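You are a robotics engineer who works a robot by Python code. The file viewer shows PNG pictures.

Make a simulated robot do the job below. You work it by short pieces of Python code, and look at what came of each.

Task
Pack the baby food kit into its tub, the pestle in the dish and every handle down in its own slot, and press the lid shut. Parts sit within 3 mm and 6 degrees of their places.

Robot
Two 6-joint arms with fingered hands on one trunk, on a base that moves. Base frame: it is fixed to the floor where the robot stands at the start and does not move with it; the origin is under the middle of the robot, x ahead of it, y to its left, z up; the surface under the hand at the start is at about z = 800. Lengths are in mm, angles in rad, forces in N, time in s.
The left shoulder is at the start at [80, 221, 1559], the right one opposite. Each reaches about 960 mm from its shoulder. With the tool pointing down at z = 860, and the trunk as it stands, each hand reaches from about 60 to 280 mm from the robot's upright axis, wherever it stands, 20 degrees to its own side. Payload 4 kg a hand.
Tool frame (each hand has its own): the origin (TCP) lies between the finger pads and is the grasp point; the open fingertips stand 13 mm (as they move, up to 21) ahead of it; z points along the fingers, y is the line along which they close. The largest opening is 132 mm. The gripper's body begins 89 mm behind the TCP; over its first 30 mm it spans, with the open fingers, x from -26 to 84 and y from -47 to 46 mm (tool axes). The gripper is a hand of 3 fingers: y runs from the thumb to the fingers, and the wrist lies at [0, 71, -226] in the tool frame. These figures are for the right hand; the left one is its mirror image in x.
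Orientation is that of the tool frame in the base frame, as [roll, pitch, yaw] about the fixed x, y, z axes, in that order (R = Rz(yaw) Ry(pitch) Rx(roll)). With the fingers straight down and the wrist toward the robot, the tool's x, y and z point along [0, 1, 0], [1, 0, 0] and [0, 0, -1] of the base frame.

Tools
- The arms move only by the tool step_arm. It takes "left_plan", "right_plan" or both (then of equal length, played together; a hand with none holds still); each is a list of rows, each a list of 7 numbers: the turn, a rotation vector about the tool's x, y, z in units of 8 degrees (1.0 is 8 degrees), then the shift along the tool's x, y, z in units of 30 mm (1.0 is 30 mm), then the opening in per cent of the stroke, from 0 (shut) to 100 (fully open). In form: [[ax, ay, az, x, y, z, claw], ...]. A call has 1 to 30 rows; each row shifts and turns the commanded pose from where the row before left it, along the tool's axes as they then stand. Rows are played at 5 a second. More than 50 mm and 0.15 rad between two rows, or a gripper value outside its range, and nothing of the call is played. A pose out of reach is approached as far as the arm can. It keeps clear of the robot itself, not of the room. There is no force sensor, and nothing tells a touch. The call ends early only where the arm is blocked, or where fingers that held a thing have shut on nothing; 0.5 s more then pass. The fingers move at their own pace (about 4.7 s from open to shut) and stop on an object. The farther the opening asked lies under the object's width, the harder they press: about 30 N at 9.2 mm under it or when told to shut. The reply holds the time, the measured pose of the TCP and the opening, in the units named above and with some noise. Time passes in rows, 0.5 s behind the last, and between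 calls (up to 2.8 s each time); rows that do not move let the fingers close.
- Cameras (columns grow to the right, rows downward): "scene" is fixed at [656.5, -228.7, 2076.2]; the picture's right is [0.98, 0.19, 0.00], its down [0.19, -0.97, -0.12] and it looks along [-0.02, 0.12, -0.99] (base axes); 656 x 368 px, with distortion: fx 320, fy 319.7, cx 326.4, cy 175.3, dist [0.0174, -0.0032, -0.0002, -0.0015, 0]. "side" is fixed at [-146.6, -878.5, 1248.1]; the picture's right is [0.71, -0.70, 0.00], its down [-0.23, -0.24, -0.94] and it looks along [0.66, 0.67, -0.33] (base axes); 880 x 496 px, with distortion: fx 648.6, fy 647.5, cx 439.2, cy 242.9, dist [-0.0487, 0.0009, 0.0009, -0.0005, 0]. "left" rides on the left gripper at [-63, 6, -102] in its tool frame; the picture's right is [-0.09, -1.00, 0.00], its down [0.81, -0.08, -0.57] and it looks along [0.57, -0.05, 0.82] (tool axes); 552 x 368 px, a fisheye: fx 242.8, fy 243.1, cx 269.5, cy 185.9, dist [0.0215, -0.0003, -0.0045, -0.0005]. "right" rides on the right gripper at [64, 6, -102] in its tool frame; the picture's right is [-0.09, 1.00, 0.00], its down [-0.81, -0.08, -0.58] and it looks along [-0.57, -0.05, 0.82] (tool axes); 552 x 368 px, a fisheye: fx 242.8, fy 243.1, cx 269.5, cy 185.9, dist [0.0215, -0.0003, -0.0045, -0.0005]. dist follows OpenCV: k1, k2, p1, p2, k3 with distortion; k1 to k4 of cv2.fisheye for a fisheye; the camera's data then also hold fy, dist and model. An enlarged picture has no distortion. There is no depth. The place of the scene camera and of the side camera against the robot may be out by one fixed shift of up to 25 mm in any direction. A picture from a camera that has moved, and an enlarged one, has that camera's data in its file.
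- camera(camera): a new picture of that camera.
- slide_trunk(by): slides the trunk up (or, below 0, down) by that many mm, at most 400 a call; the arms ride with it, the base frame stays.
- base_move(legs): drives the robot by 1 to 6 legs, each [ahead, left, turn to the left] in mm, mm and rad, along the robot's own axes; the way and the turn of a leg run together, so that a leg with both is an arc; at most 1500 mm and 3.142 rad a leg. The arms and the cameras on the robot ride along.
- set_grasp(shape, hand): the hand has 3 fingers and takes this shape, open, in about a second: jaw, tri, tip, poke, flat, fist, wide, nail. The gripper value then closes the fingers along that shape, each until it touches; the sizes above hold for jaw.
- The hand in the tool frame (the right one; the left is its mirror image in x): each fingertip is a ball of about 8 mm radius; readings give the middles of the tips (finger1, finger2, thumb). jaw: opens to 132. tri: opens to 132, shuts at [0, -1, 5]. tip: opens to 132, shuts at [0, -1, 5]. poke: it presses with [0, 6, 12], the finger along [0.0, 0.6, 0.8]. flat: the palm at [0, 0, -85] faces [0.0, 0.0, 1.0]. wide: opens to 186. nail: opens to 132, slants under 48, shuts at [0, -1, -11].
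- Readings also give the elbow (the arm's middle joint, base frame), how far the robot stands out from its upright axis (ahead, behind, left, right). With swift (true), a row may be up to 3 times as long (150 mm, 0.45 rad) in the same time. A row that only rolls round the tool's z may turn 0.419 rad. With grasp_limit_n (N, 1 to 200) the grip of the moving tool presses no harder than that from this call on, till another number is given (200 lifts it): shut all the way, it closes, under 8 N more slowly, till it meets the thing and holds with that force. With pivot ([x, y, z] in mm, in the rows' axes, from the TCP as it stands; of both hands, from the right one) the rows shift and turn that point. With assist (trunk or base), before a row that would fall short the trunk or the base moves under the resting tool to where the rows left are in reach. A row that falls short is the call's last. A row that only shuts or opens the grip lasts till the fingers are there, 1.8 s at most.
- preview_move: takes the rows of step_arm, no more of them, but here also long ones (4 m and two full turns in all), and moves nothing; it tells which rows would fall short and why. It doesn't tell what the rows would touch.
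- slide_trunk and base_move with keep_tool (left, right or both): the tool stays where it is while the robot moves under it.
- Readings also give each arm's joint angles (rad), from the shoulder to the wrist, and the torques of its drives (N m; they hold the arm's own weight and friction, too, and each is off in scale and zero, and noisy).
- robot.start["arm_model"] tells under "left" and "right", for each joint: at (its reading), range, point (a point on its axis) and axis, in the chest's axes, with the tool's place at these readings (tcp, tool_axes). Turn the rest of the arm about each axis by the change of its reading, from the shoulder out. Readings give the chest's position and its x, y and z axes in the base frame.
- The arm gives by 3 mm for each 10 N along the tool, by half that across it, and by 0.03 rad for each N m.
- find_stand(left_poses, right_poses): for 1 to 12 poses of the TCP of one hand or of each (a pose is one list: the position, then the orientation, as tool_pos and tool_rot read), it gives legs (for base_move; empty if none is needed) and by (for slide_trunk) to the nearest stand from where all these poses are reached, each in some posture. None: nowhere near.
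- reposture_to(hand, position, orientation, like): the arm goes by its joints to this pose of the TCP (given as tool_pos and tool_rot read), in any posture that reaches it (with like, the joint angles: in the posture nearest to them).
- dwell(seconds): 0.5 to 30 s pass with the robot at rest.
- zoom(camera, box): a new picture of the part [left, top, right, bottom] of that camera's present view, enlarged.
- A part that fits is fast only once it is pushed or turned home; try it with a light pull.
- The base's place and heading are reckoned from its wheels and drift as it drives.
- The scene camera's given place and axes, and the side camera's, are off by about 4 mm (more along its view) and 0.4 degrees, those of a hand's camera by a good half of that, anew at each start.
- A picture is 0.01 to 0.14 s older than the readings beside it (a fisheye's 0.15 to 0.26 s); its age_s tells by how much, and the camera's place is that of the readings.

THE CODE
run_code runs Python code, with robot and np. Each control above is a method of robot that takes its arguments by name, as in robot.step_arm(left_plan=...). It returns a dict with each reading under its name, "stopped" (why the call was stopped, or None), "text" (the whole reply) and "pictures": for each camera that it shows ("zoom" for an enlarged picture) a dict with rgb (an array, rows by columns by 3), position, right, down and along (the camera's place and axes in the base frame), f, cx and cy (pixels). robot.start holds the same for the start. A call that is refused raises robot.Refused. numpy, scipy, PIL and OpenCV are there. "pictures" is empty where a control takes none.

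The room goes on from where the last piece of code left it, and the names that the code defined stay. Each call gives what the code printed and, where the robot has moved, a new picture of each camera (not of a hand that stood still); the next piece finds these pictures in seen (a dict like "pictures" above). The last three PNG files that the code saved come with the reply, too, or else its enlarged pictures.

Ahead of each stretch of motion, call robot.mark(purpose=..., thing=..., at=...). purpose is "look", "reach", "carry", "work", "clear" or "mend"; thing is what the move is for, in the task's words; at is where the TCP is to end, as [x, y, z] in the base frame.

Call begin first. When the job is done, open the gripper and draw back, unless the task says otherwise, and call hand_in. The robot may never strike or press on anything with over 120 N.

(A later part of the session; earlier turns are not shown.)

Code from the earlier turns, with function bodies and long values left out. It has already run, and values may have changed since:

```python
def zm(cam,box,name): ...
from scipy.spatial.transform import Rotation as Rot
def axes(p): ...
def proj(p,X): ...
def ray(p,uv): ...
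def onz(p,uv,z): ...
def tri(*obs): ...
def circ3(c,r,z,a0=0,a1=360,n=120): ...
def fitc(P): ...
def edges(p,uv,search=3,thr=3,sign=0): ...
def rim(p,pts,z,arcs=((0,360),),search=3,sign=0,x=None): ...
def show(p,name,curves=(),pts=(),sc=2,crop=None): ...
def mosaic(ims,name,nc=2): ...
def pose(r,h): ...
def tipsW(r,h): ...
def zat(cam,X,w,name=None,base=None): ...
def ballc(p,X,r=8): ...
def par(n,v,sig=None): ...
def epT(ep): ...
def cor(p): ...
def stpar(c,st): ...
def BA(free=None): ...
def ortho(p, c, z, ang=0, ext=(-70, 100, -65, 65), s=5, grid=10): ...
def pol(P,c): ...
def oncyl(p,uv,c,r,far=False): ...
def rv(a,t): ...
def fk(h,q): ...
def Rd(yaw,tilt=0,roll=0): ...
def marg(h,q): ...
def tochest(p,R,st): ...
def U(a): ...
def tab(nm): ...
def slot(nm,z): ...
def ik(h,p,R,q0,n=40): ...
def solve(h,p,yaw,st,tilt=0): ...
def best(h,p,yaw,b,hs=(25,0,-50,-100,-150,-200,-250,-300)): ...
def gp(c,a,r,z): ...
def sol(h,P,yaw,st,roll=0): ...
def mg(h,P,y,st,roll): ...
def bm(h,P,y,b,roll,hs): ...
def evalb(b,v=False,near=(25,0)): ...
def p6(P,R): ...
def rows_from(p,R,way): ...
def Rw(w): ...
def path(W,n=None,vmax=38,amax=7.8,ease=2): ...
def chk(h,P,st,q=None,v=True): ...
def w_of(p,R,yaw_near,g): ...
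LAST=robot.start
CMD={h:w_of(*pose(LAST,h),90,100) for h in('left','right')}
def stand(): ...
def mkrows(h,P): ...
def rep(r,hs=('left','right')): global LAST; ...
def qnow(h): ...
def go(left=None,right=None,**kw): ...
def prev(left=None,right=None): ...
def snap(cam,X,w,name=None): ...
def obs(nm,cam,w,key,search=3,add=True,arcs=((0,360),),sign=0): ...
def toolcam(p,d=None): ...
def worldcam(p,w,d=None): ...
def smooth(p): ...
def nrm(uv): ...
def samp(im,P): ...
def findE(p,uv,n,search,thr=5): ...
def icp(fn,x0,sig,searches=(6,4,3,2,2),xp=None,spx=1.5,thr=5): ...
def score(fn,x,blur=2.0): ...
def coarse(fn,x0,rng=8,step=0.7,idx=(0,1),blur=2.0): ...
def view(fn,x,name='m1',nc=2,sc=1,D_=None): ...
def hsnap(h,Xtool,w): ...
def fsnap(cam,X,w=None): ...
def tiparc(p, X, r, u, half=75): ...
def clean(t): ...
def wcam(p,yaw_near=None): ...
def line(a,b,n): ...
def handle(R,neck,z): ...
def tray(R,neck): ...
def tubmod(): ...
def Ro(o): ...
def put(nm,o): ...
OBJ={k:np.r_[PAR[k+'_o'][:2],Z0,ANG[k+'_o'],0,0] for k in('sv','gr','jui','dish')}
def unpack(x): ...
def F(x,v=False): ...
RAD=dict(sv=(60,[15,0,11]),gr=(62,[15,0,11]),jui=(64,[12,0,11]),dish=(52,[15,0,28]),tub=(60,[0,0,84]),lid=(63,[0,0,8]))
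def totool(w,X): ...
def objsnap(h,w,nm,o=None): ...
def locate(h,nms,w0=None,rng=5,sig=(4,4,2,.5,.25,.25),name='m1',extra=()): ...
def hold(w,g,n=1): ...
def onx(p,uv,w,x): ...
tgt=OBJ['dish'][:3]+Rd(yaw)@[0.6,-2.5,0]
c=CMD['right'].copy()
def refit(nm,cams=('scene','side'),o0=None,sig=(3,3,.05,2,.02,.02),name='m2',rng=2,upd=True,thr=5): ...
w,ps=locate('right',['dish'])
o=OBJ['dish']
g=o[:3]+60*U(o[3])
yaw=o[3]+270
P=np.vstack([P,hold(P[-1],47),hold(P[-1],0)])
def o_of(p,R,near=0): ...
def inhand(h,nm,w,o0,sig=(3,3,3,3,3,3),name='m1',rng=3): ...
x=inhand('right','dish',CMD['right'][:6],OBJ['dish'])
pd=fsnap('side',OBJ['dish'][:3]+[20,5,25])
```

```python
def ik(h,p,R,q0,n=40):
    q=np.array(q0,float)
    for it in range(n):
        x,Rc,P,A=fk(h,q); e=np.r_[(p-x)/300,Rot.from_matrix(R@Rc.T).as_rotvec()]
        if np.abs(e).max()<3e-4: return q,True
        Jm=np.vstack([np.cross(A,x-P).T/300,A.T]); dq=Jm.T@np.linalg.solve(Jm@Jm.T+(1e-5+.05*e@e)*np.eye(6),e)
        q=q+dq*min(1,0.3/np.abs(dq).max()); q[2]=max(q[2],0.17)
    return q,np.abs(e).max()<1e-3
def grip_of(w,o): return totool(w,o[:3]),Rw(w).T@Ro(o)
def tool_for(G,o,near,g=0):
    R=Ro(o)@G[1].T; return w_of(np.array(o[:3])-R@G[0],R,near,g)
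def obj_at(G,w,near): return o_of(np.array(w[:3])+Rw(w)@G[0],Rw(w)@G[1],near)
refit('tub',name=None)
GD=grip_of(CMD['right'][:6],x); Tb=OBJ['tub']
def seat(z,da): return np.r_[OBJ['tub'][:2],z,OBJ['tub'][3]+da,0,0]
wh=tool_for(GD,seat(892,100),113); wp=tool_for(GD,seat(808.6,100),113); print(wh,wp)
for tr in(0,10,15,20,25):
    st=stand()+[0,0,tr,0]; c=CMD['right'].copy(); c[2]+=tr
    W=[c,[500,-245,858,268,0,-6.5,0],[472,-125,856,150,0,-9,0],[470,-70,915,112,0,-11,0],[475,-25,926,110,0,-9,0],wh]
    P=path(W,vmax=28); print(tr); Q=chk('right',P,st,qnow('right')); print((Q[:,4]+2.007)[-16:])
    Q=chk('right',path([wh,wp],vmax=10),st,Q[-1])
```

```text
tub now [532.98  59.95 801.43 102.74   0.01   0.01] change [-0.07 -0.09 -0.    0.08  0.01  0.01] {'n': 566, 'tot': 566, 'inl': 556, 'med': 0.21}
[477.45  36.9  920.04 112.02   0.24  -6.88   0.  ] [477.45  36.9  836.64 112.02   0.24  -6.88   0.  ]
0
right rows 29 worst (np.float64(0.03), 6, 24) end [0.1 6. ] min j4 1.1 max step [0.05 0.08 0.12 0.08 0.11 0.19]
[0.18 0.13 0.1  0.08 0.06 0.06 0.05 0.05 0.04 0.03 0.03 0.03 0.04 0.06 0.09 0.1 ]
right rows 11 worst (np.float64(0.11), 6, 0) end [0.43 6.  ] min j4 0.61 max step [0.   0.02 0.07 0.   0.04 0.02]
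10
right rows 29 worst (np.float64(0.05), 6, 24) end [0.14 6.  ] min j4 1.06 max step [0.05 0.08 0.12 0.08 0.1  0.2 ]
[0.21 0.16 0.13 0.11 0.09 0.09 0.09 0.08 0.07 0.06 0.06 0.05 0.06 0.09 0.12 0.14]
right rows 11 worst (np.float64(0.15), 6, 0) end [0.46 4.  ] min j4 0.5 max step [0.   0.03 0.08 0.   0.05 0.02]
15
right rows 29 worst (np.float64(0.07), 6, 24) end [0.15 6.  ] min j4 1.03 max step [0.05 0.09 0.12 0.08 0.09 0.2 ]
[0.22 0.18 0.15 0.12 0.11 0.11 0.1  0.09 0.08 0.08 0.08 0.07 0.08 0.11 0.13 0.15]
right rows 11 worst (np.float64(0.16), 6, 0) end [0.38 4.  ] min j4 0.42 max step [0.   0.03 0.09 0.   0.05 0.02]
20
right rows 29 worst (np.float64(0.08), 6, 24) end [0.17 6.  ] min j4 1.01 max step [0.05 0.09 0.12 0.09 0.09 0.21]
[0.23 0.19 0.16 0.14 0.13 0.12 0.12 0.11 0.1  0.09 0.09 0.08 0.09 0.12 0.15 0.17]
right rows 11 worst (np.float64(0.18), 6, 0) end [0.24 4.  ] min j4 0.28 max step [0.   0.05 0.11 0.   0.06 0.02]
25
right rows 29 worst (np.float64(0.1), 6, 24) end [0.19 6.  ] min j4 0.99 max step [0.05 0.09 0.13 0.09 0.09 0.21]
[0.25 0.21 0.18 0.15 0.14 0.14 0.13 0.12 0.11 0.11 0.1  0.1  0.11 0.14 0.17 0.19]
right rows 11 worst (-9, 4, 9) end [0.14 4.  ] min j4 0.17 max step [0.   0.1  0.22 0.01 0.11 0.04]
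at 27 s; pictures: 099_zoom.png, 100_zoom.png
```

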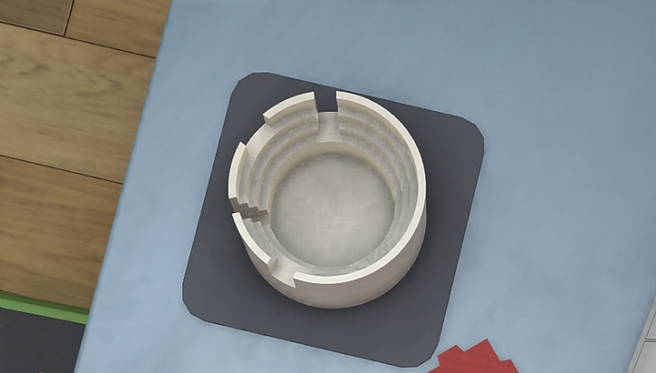

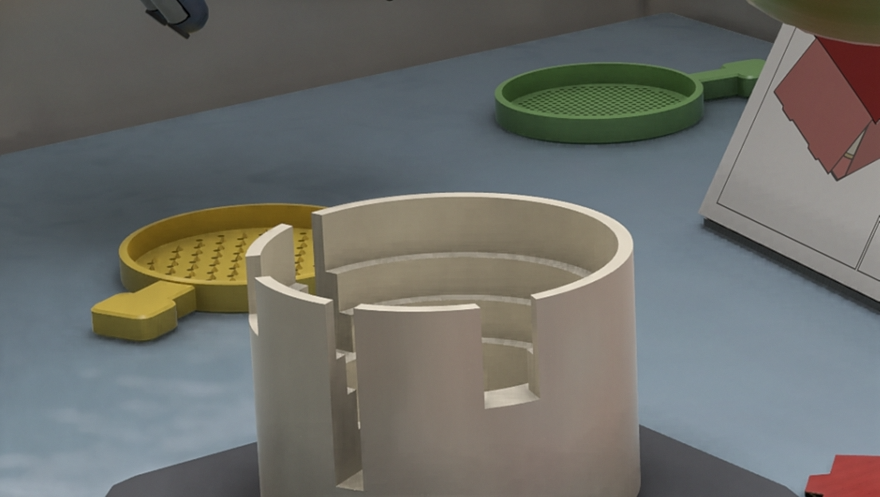

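```python
robot.mark(purpose='carry',thing='dish',at=[float(v) for v in wp[:3]])
z0=LAST['chest position'][2]; r=robot.slide_trunk(by=12)
for h in CMD: CMD[h][2]+=12
rep(r)
x=inhand('right','dish',CMD['right'][:6],obj_at(GD,CMD['right'],18)); GD=grip_of(CMD['right'][:6],x)
wh=tool_for(GD,seat(892,100),113); c=CMD['right']
W=[c,[500,-245,858,268,0,-6.5,0],[472,-135,856,150,0,-9,0],[470,-75,918,112,0,-11,0],[475,-25,926,110,0,-9,0],wh]
P=path(W,vmax=28); prev(right=P)
def tubclear(G,P,R,hz,near):
    a=np.radians(np.arange(0,360,10)); pts=np.vstack([np.c_[R*np.cos(a),R*np.sin(a),0*a],[[86,13,hz],[86,-13,hz],[64,13,hz],[64,-13,hz],[104,0,hz-4]]]); out=[]
    for w in P:
        o=obj_at(G,w,near); X=pts@Ro(o).T+o[:3]; dr=np.linalg.norm(X[:,:2]-OBJ['tub'][:2],axis=1)-60; dz=X[:,2]-885.5
        out.append((np.maximum(dr,dz).min(),X[:,2].min()-801))
    return np.array(out).T.round(0)
print(tubclear(GD,P,39,14,0))
```

```text
t 28.4 stopped None base [211.0, -182.9, -0.008] chest [215.9, -182.2, 1571.1]
left meas [660.   326.5  914.4  256.81   0.11   0.03  63.  ] err [ 1.97  1.39 -0.06 -0.04  0.13 -0.06] 
   tips [[-11.9, 38.9, 4.7], [11.7, 38.3, 4.7], [-0.2, -40.7, 4.4]] q [0.808, 0.129, 0.0, 1.367, 0.646, -1.176, 1.951] 
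   tq [-0.15, 12.5, -0.22, 7.65, 0.28, 0.1, 0.24]
right meas [ 502.8  -265.7   842.1   287.85    0.17   -6.39   48.  ] err [-1.3  -1.85 -0.6   0.46  0.17 -0.19] 
   tips [[11.4, 31.9, 5.3], [-12.1, 32.2, 4.7], [0.2, -33.7, 2.4]] q [-0.651, -0.391, 0.0, 1.67, -0.279, -0.738, -2.651] 
   tq [-0.6, 1.37, 2.54, 6.32, 0.1, 0.65, 0.18]
dish seen at [ 447.41 -282.11  813.58   18.11   -1.02    0.13] sd [0.08 0.1  0.08 0.07 0.1  0.18] {'n': 313, 'tot': 560, 'inl': 292, 'med': 0.21} 
   vs expected [ 0.24 -0.01 -0.37  0.03 -0.33 -0.09]
right rows 29 worst (np.float64(0.05), 6, 22) end [0.14 6.  ] min j4 1.06 max step [0.05 0.08 0.12 0.08 0.1  0.2 ]
every row is in reach
right fingertips at the last pose, as now bent (base frame): [[501.0, 58.0, 918.0], [510.0, 36.0, 918.0], [446.0, 23.0, 912.0]]
[[242. 239. 225. 211. 197. 183. 170. 157. 144. 131. 119. 108.  97.  86.  77.  68.  59.  52.  45.  40.  37.  33.  27.  11.  13.  13.  11.   8.   6.]
 [ 14.  20.  27.  28.  28.  28.  28.  28.  28.  28.  28.  28.  28.  28.  28.  28.  28.  28.  28.  34.  45.  59.  76.  91.  96.  97.  96.  93.  91.]]
at 28 s; pictures: scene, right, left, side, m1.png
```

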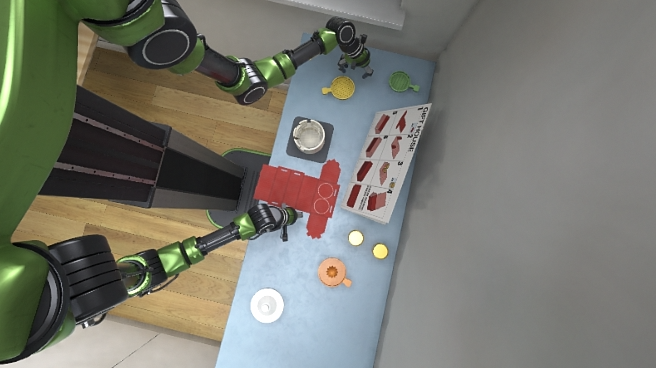

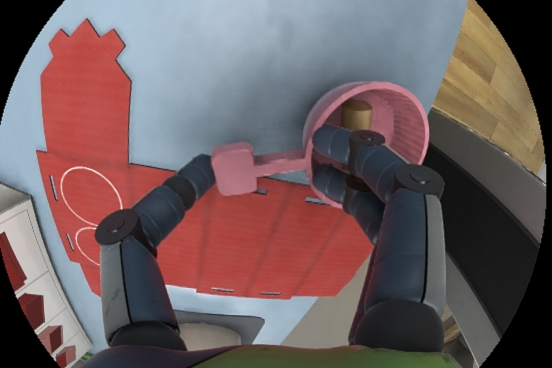

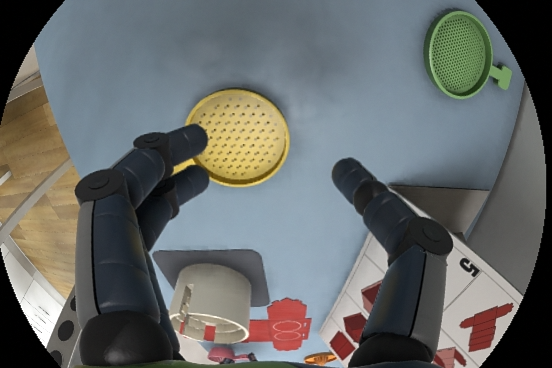

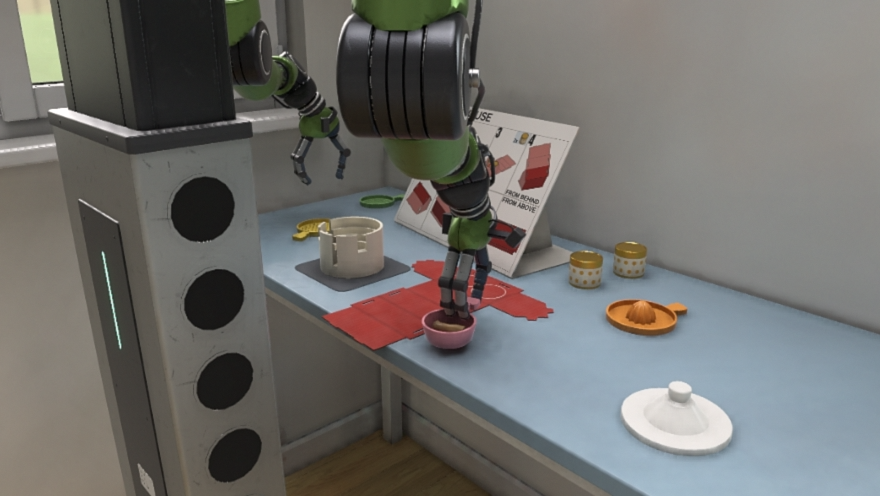

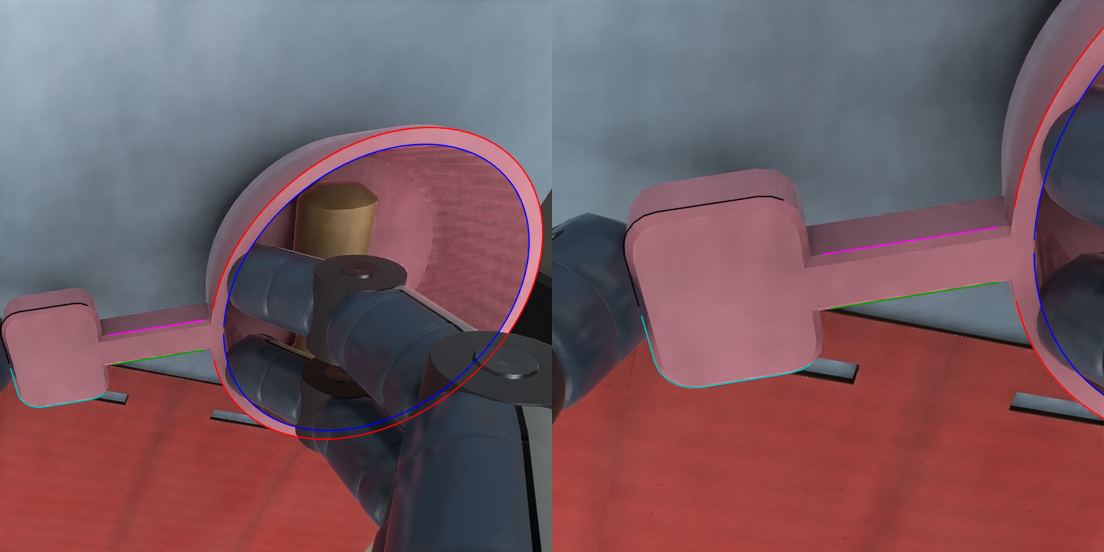

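```python
wh=tool_for(GD,seat(893,100),113)
W=[c,[500,-248,858,268,0,-6.5,0],[472,-155,858,150,0,-9,0],[470,-95,922,110,0,-12.5,0],[475,-30,931,108,0,-11,0],wh]
P=path(W,vmax=28,amax=8.0); chk('right',P,stand(),qnow('right')); print(tubclear(GD,P,39,14,0)[0])
t=robot.preview_move(right_plan=mkrows('right',P))['text']; print(t)
if t.startswith('every row'):
    r=go(right=P)
    w,ps=locate('right',['tub'],name='m2')
    x=inhand('right','dish',w,obj_at(GD,w,203)); print('vs seat',x-seat(893,100))
    xs=refit('dish',('side',),o0=x,sig=(3,3,3,3,3,3),name='m3',upd=False)
```

```text
right rows 30 worst (np.float64(0.06), 6, 22) end [0.14 6.  ] min j4 1.06 max step [0.05 0.09 0.13 0.08 0.1  0.2 ]
[242. 240. 228. 214. 201. 188. 176. 164. 152. 140. 129. 119. 109. 100.  91.  83.  76.  70.  64.  60.  58.  55.  50.  36.  19.  19.  18.  14.  10.   8.]
every row is in reach
right fingertips at the last pose, as now bent (base frame): [[501.0, 58.0, 919.0], [510.0, 36.0, 919.0], [446.0, 23.0, 913.0]]
t 34.8 stopped None base [211.0, -182.9, -0.008] chest [215.1, -180.8, 1571.0]
  >> ["right joints allow a turn about the tool's z of: [2.094, -0.873]"]
right meas [475.9   35.8  920.2  112.13  -0.06  -7.02  48.  ] err [-1.6  -1.12 -0.86  0.13 -0.21  0.19] 
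   tips [[11.4, 31.9, 5.3], [-12.1, 32.2, 4.7], [0.1, -31.8, 3.8]] q [-1.124, 0.368, 0.0, 1.075, 0.389, -1.869, 0.766] 
   tq [-0.24, 15.43, 2.41, 5.61, 0.58, 0.15, 0.15]
right true [475.75  31.26 920.55 111.84  -0.28  -7.38] sd [0.1  0.13 0.21 0.07 0.13 0.11] {'n': 181, 'tot': 283, 'inl': 163, 'med': 0.3} 
   true-cmd [-1.75 -5.66 -0.51 -0.16 -0.43 -0.16] true-reported [ 0.48 -3.18 -0.13 -0.3  -0.17 -0.14]
dish seen at [531.43  53.95 892.66 202.45   0.07   0.34] sd [0.11 0.1  0.09 0.08 0.11 0.2 ] {'n': 277, 'tot': 560, 'inl': 252, 'med': 0.23} 
   vs expected [-0.04  0.03  0.   -0.07 -0.09 -0.08]
vs seat [-1.55 -6.   -0.34 -0.29  0.07  0.34]
dish now [529.91  56.64 892.14 203.01  -0.1    0.27] change [-1.52  2.69 -0.51  0.56 -0.17 -0.08] {'n': 205, 'tot': 280, 'inl': 178, 'med': 0.21}
at 35 s; pictures: scene, right, side, m2.png, m1.png, m3.png
```

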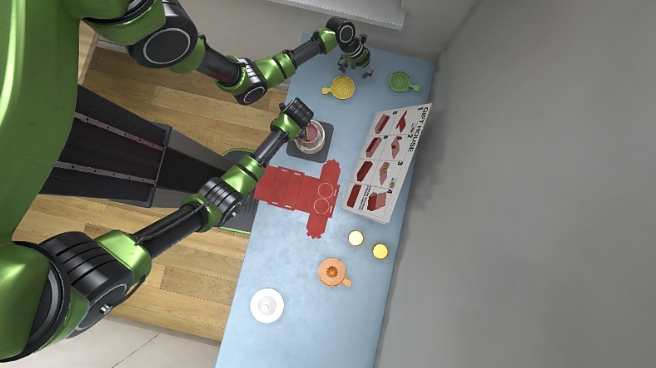

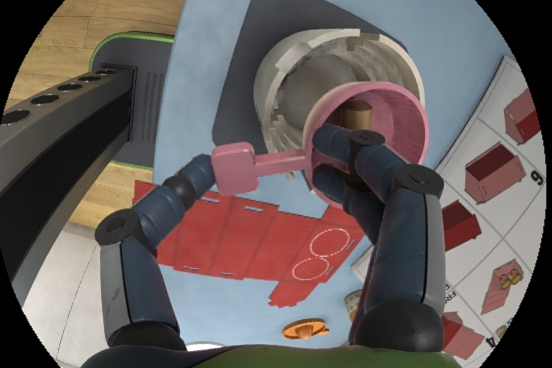

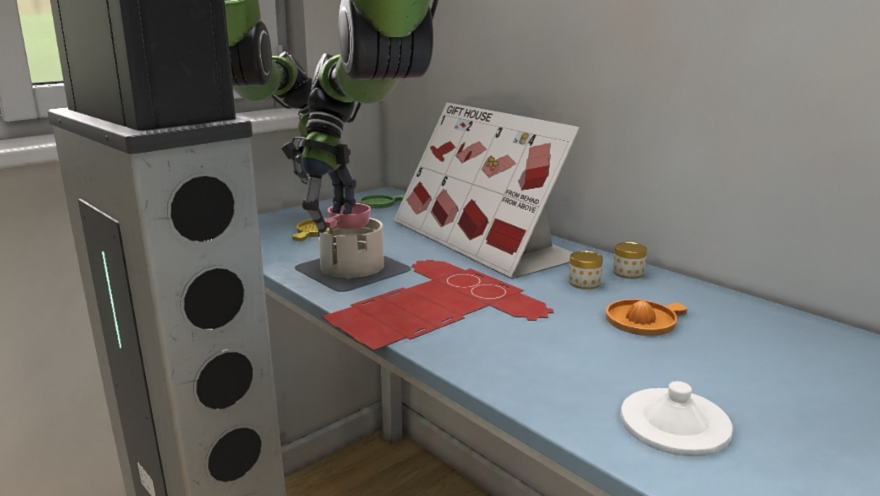

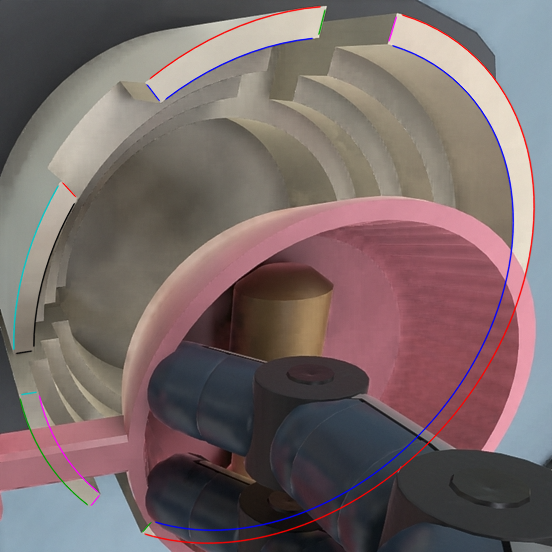

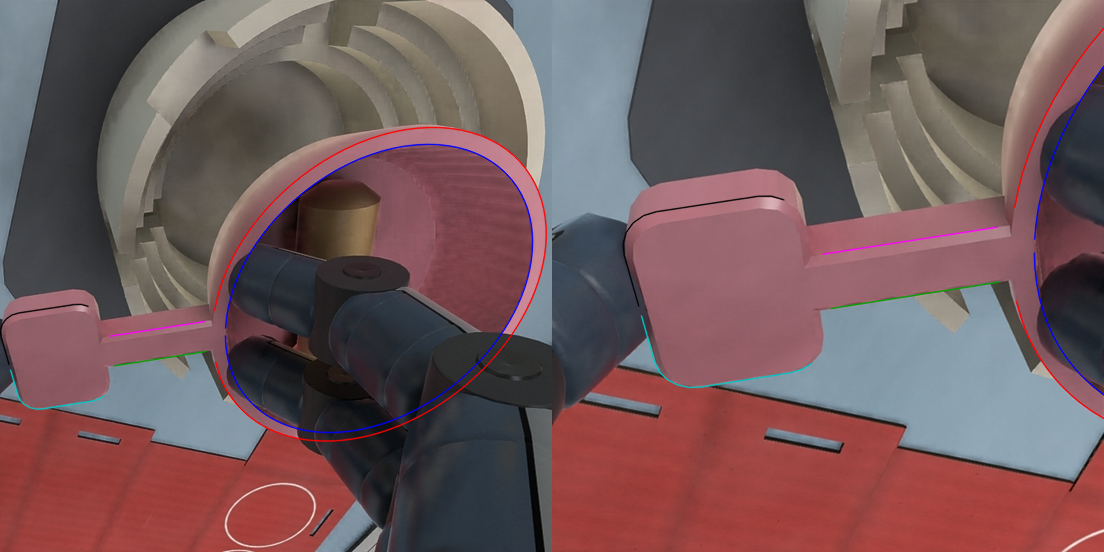

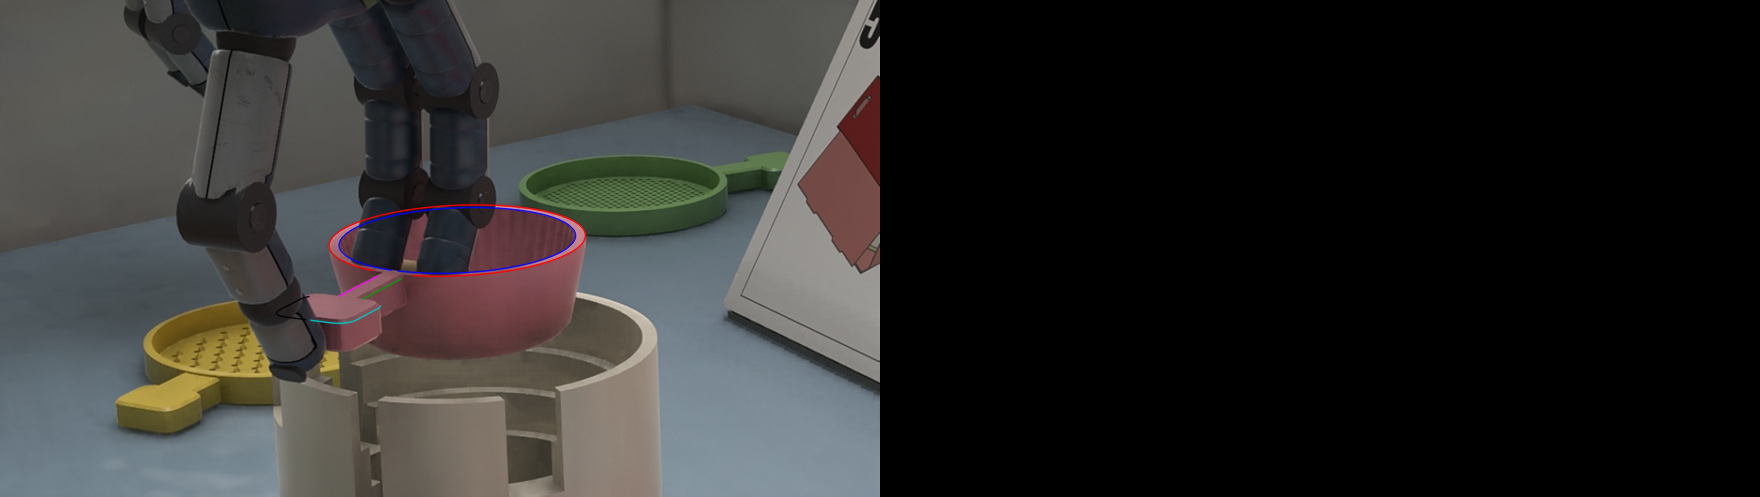

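```python
w,ps=locate('right',['tub'],name='m2'); print(ps[0][1]['age_s'],wcam(ps[0][1]))
x=inhand('right','dish',w,obj_at(GD,w,203),name=None); print('vs seat',x-seat(893,100))
xs=refit('dish',('side',),o0=x,sig=(3,3,3,3,3,3),name=None,upd=False)
xs=refit('dish',('side','scene'),o0=xs,sig=(3,3,3,3,3,3),name='m3',upd=False)
```

```text
right true [475.75  31.24 920.56 111.83  -0.26  -7.38] sd [0.1  0.13 0.22 0.07 0.14 0.11] {'n': 175, 'tot': 283, 'inl': 158, 'med': 0.31} 
   true-cmd [-1.75 -5.67 -0.5  -0.17 -0.41 -0.16] true-reported [ 0.48 -3.19 -0.12 -0.3  -0.16 -0.13]
0.259 [475.27  34.44 920.67 112.13  -0.11  -7.24]
dish seen at [531.45  53.93 892.65 202.45   0.08   0.34] sd [0.1  0.1  0.08 0.08 0.11 0.2 ] {'n': 282, 'tot': 560, 'inl': 256, 'med': 0.24} 
   vs expected [-0.01  0.02 -0.02 -0.07 -0.07 -0.06]
vs seat [-1.53 -6.02 -0.35 -0.28  0.08  0.34]
dish now [529.88  56.61 892.15 202.98  -0.1    0.27] change [-1.57  2.68 -0.49  0.52 -0.19 -0.08] {'n': 206, 'tot': 280, 'inl': 179, 'med': 0.21}
dish now [531.39  58.43 891.5  202.82  -0.04   0.22] change [ 1.5   1.82 -0.66 -0.16  0.06 -0.05] {'n': 363, 'tot': 560, 'inl': 294, 'med': 0.21}
at 35 s; pictures: m2.png, m3.png
```

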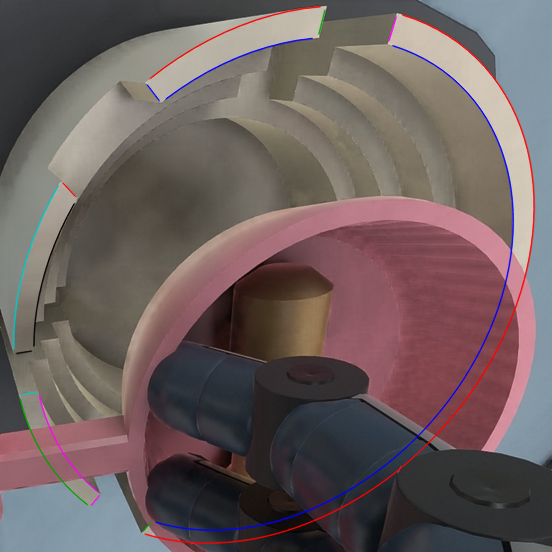

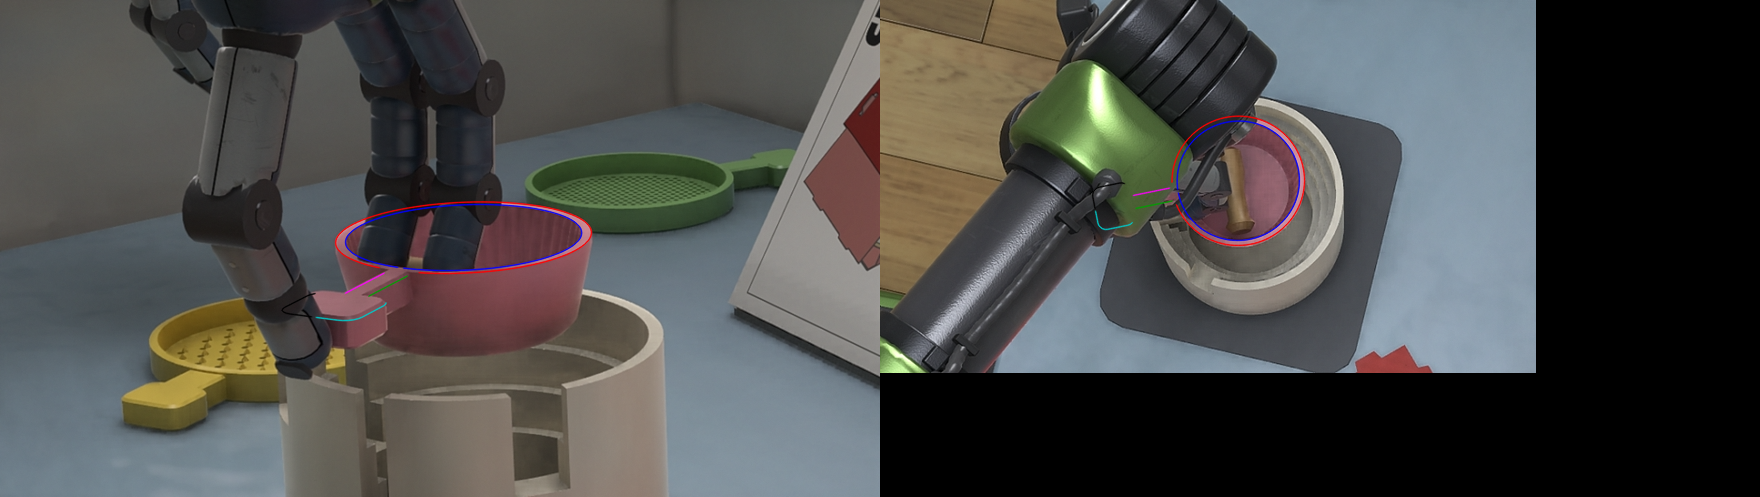

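```python
r=robot.dwell(seconds=0.5); rep(r,('right',))
w,ps=locate('right',['tub'],name='m2')
x=inhand('right','dish',w,obj_at(GD,w,203),name=None); print('vs seat',x-seat(893,100))
xs=refit('dish',('side','scene'),o0=xs,sig=(3,3,3,3,3,3),name=None,upd=False)
```

```text
t 35.3 stopped None base [211.0, -182.9, -0.008] chest [215.1, -181.0, 1571.0]
right meas [476.1   36.   920.2  112.12   0.06  -7.02  48.  ] err [-1.4  -0.92 -0.86  0.12 -0.09  0.19] 
   tips [[11.4, 31.9, 5.3], [-12.1, 32.2, 4.7], [0.1, -31.8, 3.8]] q [-1.122, 0.368, 0.0, 1.075, 0.389, -1.868, 0.766] 
   tq [-0.06, 14.98, 2.23, 6.29, 0.49, 0.05, 0.19]
right true [475.67  35.5  919.91 112.12  -0.16  -7.25] sd [0.1  0.14 0.21 0.07 0.15 0.12] {'n': 171, 'tot': 283, 'inl': 147, 'med': 0.26} 
   true-cmd [-1.83 -1.42 -1.14  0.12 -0.31 -0.03] true-reported [ 0.19  0.8  -0.88 -0.01 -0.14  0.03]
dish seen at [531.18  58.49 891.86 202.76  -0.03   0.24] sd [0.1  0.1  0.08 0.08 0.11 0.2 ] {'n': 283, 'tot': 560, 'inl': 258, 'med': 0.25} 
   vs expected [-0.    0.02 -0.03 -0.06 -0.05 -0.07]
vs seat [-1.8  -1.46 -1.14  0.02 -0.03  0.24]
dish now [531.5   58.73 891.69 202.99  -0.05   0.16] change [ 0.11  0.3   0.19  0.17 -0.01 -0.06] {'n': 351, 'tot': 560, 'inl': 284, 'med': 0.2}
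at 35 s; pictures: scene, side, m2.png
```

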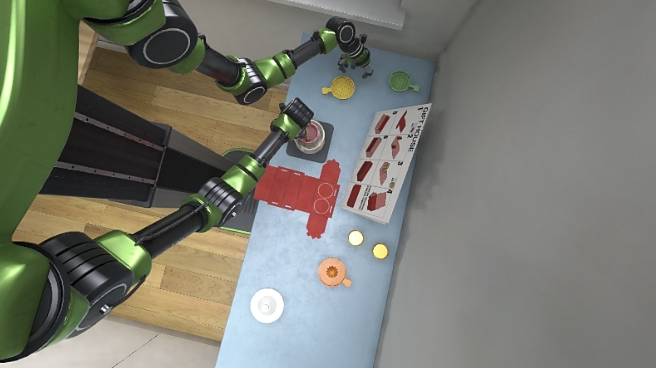

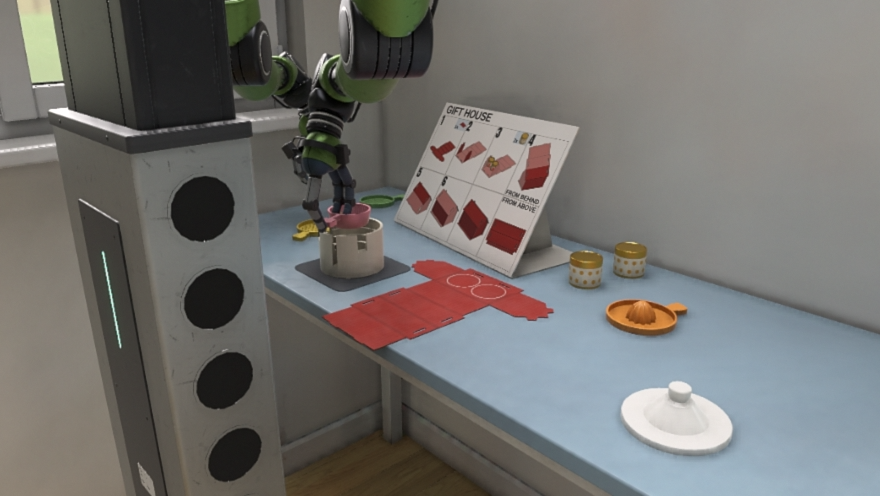

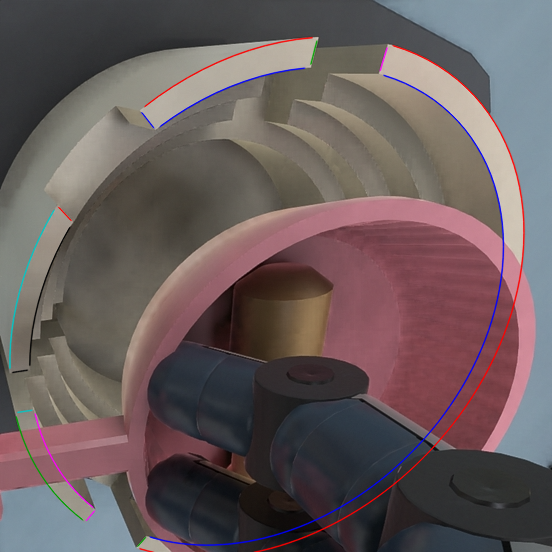

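```python
def settle(P,n=2): return np.vstack([P]+[P[-1:]]*n)
xm=(x+xs)/2; GD=grip_of(w,xm); CMD['right'][:6]=w
P=settle(path([CMD['right'],tool_for(GD,seat(871.5,100),113)],vmax=10))
r=go(right=P)
def check(h,nm,G,z,da,cams=('side','scene'),name='m1'):
    w,ps=locate(h,['tub'],name=None,rng=3)
    x=inhand(h,nm,w,obj_at(G,w,OBJ['tub'][3]+da),name=name,rng=1.5); s=seat(z,da)
    xs=refit(nm,cams,o0=x,sig=(.7,.7,.7,.5,.5,.5),name='m3',upd=False,rng=1)
    for k,v in(('hand',x),('fixed',xs)):
        d=(v[:3]-s[:3])@Ro(s); print(k,'radial %.2f lateral centre %.2f at slot %.2f dz %.2f'%(d[0],d[1],d[1]+58*np.radians(v[3]-s[3]),d[2]),'tilt',v[4:])
    return w,x,xs
w,x,xs=check('right','dish',GD,871.5,100)
```

```text
t 37.5 stopped None base [211.0, -182.9, -0.008] chest [215.1, -180.9, 1571.0]
  >> ["right joints allow a turn about the tool's z of: [2.094, -1.047]"]
right meas [477.2   36.1  900.1  112.12   0.06  -7.02  48.  ] err [-0.07 -0.77  0.5   0.16  0.02  0.26] 
   tips [[11.4, 31.9, 5.3], [-12.1, 32.2, 4.7], [0.1, -31.8, 3.8]] q [-1.121, 0.393, 0.0, 0.977, 0.38, -1.801, 0.735] 
   tq [0.35, 15.05, 2.18, 6.16, 0.45, -0.03, 0.13]
right true [477.58  37.1  899.65 112.09  -0.16  -7.28] sd [0.07 0.09 0.15 0.07 0.11 0.08] {'n': 210, 'tot': 283, 'inl': 194, 'med': 0.15} 
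   true-cmd [ 0.31  0.23  0.04  0.13 -0.19 -0.  ] true-reported [-1.1   2.33 -1.53 -0.16 -0.14 -0.01]
dish seen at [533.16  60.07 871.63 202.76   0.06   0.27] sd [0.1  0.1  0.08 0.08 0.1  0.2 ] {'n': 299, 'tot': 560, 'inl': 276, 'med': 0.24} 
   vs expected [-0.12 -0.13  0.08 -0.08  0.06  0.08]
dish now [533.43  59.   871.62 202.51  -0.06   0.13] change [ 0.26 -1.06 -0.01 -0.25 -0.11 -0.14] {'n': 356, 'tot': 560, 'inl': 300, 'med': 0.19}
hand radial -0.21 lateral centre -0.03 at slot -0.01 dz 0.13 tilt [0.06 0.27]
fixed radial -0.05 lateral centre 1.05 at slot 0.82 dz 0.12 tilt [-0.06  0.13]
at 37 s; pictures: scene, right, side, m1.png, m3.png
```

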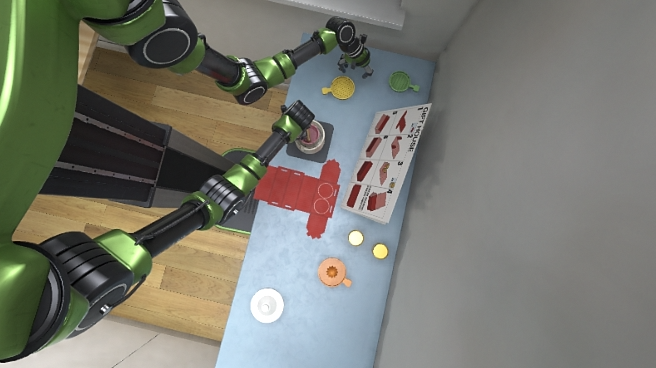

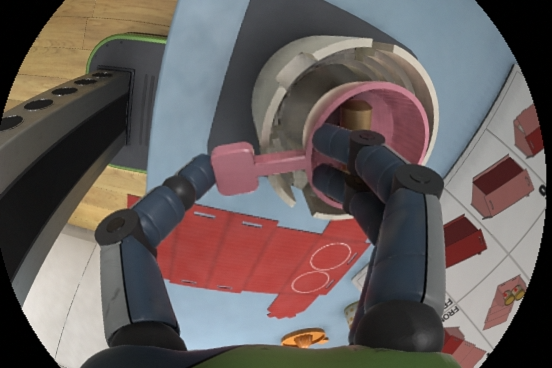

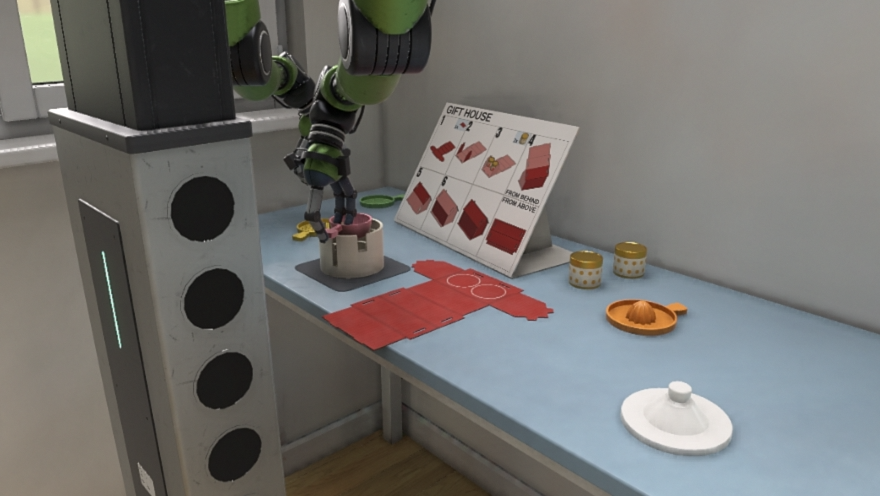

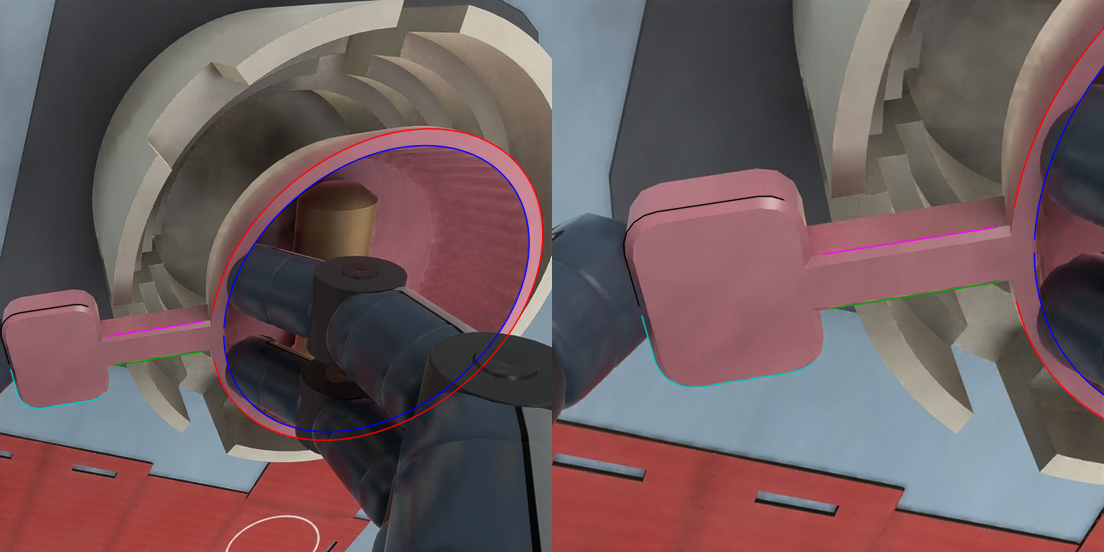

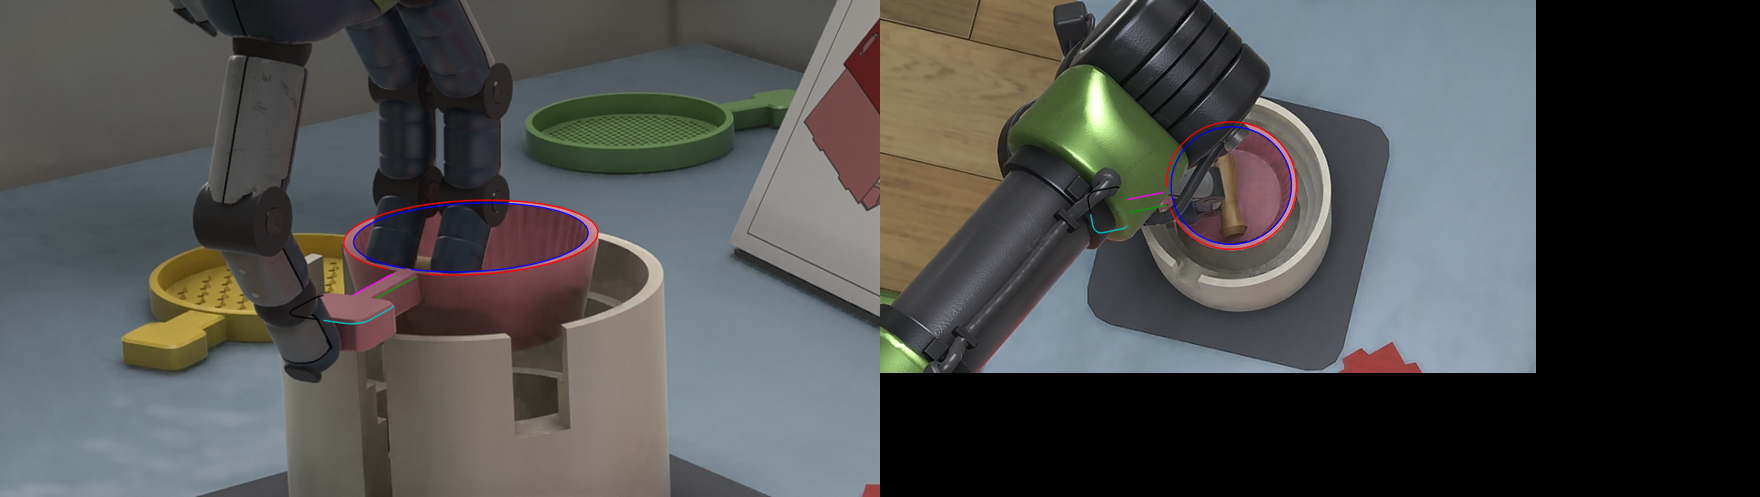

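```python
def relfix(nm,x,da,cams=('side','scene')):
    ps=[fsnap(c,(x[:3]+OBJ['tub'][:3]+[0,0,100])/2) for c in cams]; out=[]
    for n_,o0 in(('tub',OBJ['tub']),(nm,x)):
        fn=lambda v:[(p,put(n_,v)) for p in ps]
        v=coarse(fn,o0,1.5,.5,blur=1.0); v,sd,info,D_=icp(fn,v,(1,1,1,.7,.5,.5),(3,2,1.5,1.5),xp=o0); out.append(v); print(n_,v-o0,info)
    s=np.r_[out[0][:3],out[0][3]+da,0,0]; v=out[1]; d=(v[:3]-s[:3])@Ro(s)
    print('fixed rel: radial %.2f lateral centre %.2f at slot %.2f z %.2f'%(d[0],d[1],d[1]+58*np.radians(v[3]-s[3]),d[2]+801.43))
    return out,ps
out,ps=relfix('dish',x,100); out,ps=relfix('dish',x,100,('side',))
show(ps[0],'m1',put('tub',out[0])+put('dish',out[1]),sc=3,crop=(250,130,700,400));
```

```text
tub [-0.14 -0.08  0.04  0.05  0.05  0.06] {'n': 355, 'tot': 566, 'inl': 336, 'med': 0.2}
dish [ 0.25 -0.99 -0.1   0.13 -0.08 -0.12] {'n': 357, 'tot': 560, 'inl': 293, 'med': 0.22}
fixed rel: radial -0.22 lateral centre 0.95 at slot 1.05 z 871.49
tub [-0.05  0.19 -0.01 -0.09  0.03  0.03] {'n': 155, 'tot': 283, 'inl': 144, 'med': 0.2}
dish [ 0.5  -0.55 -0.24  0.02 -0.07 -0.13] {'n': 210, 'tot': 280, 'inl': 184, 'med': 0.19}
fixed rel: radial -0.44 lateral centre 0.86 at slot 1.00 z 871.39
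at 37 s; pictures: m1.png
```

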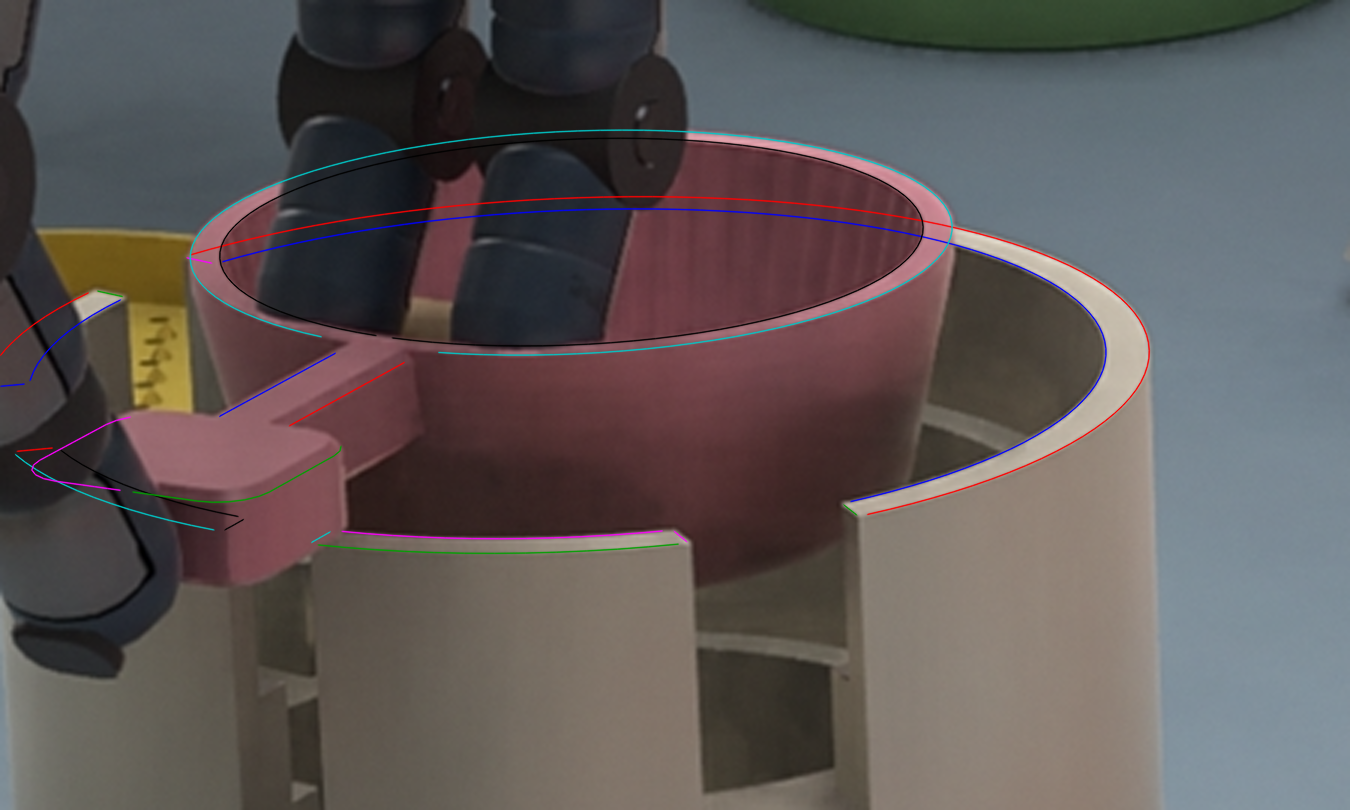

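```python
r=robot.dwell(seconds=0.6); rep(r,('right',))
w,x,xs=check('right','dish',GD,871.5,100,name=None); out,ps=relfix('dish',x,100)
```

```text
t 38.1 stopped None base [211.0, -182.9, -0.008] chest [215.1, -181.0, 1571.0]
right meas [477.3   36.   900.1  112.12   0.06  -7.02  48.  ] err [ 0.03 -0.87  0.5   0.16  0.02  0.26] 
   tips [[11.4, 31.9, 5.3], [-12.1, 32.2, 4.7], [0.1, -31.8, 3.8]] q [-1.119, 0.393, 0.0, 0.979, 0.38, -1.801, 0.735] 
   tq [-0.11, 15.63, 2.59, 5.99, 0.49, 0.01, 0.19]
right true [477.97  35.78 899.78 112.13  -0.15  -7.27] sd [0.07 0.09 0.15 0.07 0.11 0.09] {'n': 216, 'tot': 283, 'inl': 194, 'med': 0.15} 
   true-cmd [ 0.7  -1.09  0.18  0.16 -0.18  0.01] true-reported [-0.81  1.11 -1.5  -0.12 -0.13  0.  ]
dish seen at [533.53  58.78 871.74 202.8    0.04   0.26] sd [0.09 0.1  0.08 0.08 0.1  0.19] {'n': 301, 'tot': 560, 'inl': 277, 'med': 0.23} 
   vs expected [-0.12 -0.13  0.08 -0.08  0.06  0.08]
dish now [533.52  58.87 871.62 202.45  -0.05   0.15] change [-0.01  0.09 -0.12 -0.35 -0.1  -0.11] {'n': 357, 'tot': 560, 'inl': 288, 'med': 0.22}
hand radial -0.06 lateral centre 1.29 at slot 1.35 dz 0.24 tilt [0.04 0.26]
fixed radial -0.08 lateral centre 1.20 at slot 0.91 dz 0.12 tilt [-0.05  0.15]
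tub [-0.14 -0.08  0.04  0.04  0.04  0.07] {'n': 351, 'tot': 566, 'inl': 324, 'med': 0.2}
dish [ 0.01  0.1  -0.13  0.21 -0.07 -0.1 ] {'n': 356, 'tot': 560, 'inl': 288, 'med': 0.23}
fixed rel: radial -0.27 lateral centre 1.17 at slot 1.41 z 871.57
at 38 s; pictures: scene, side, m3.png
```

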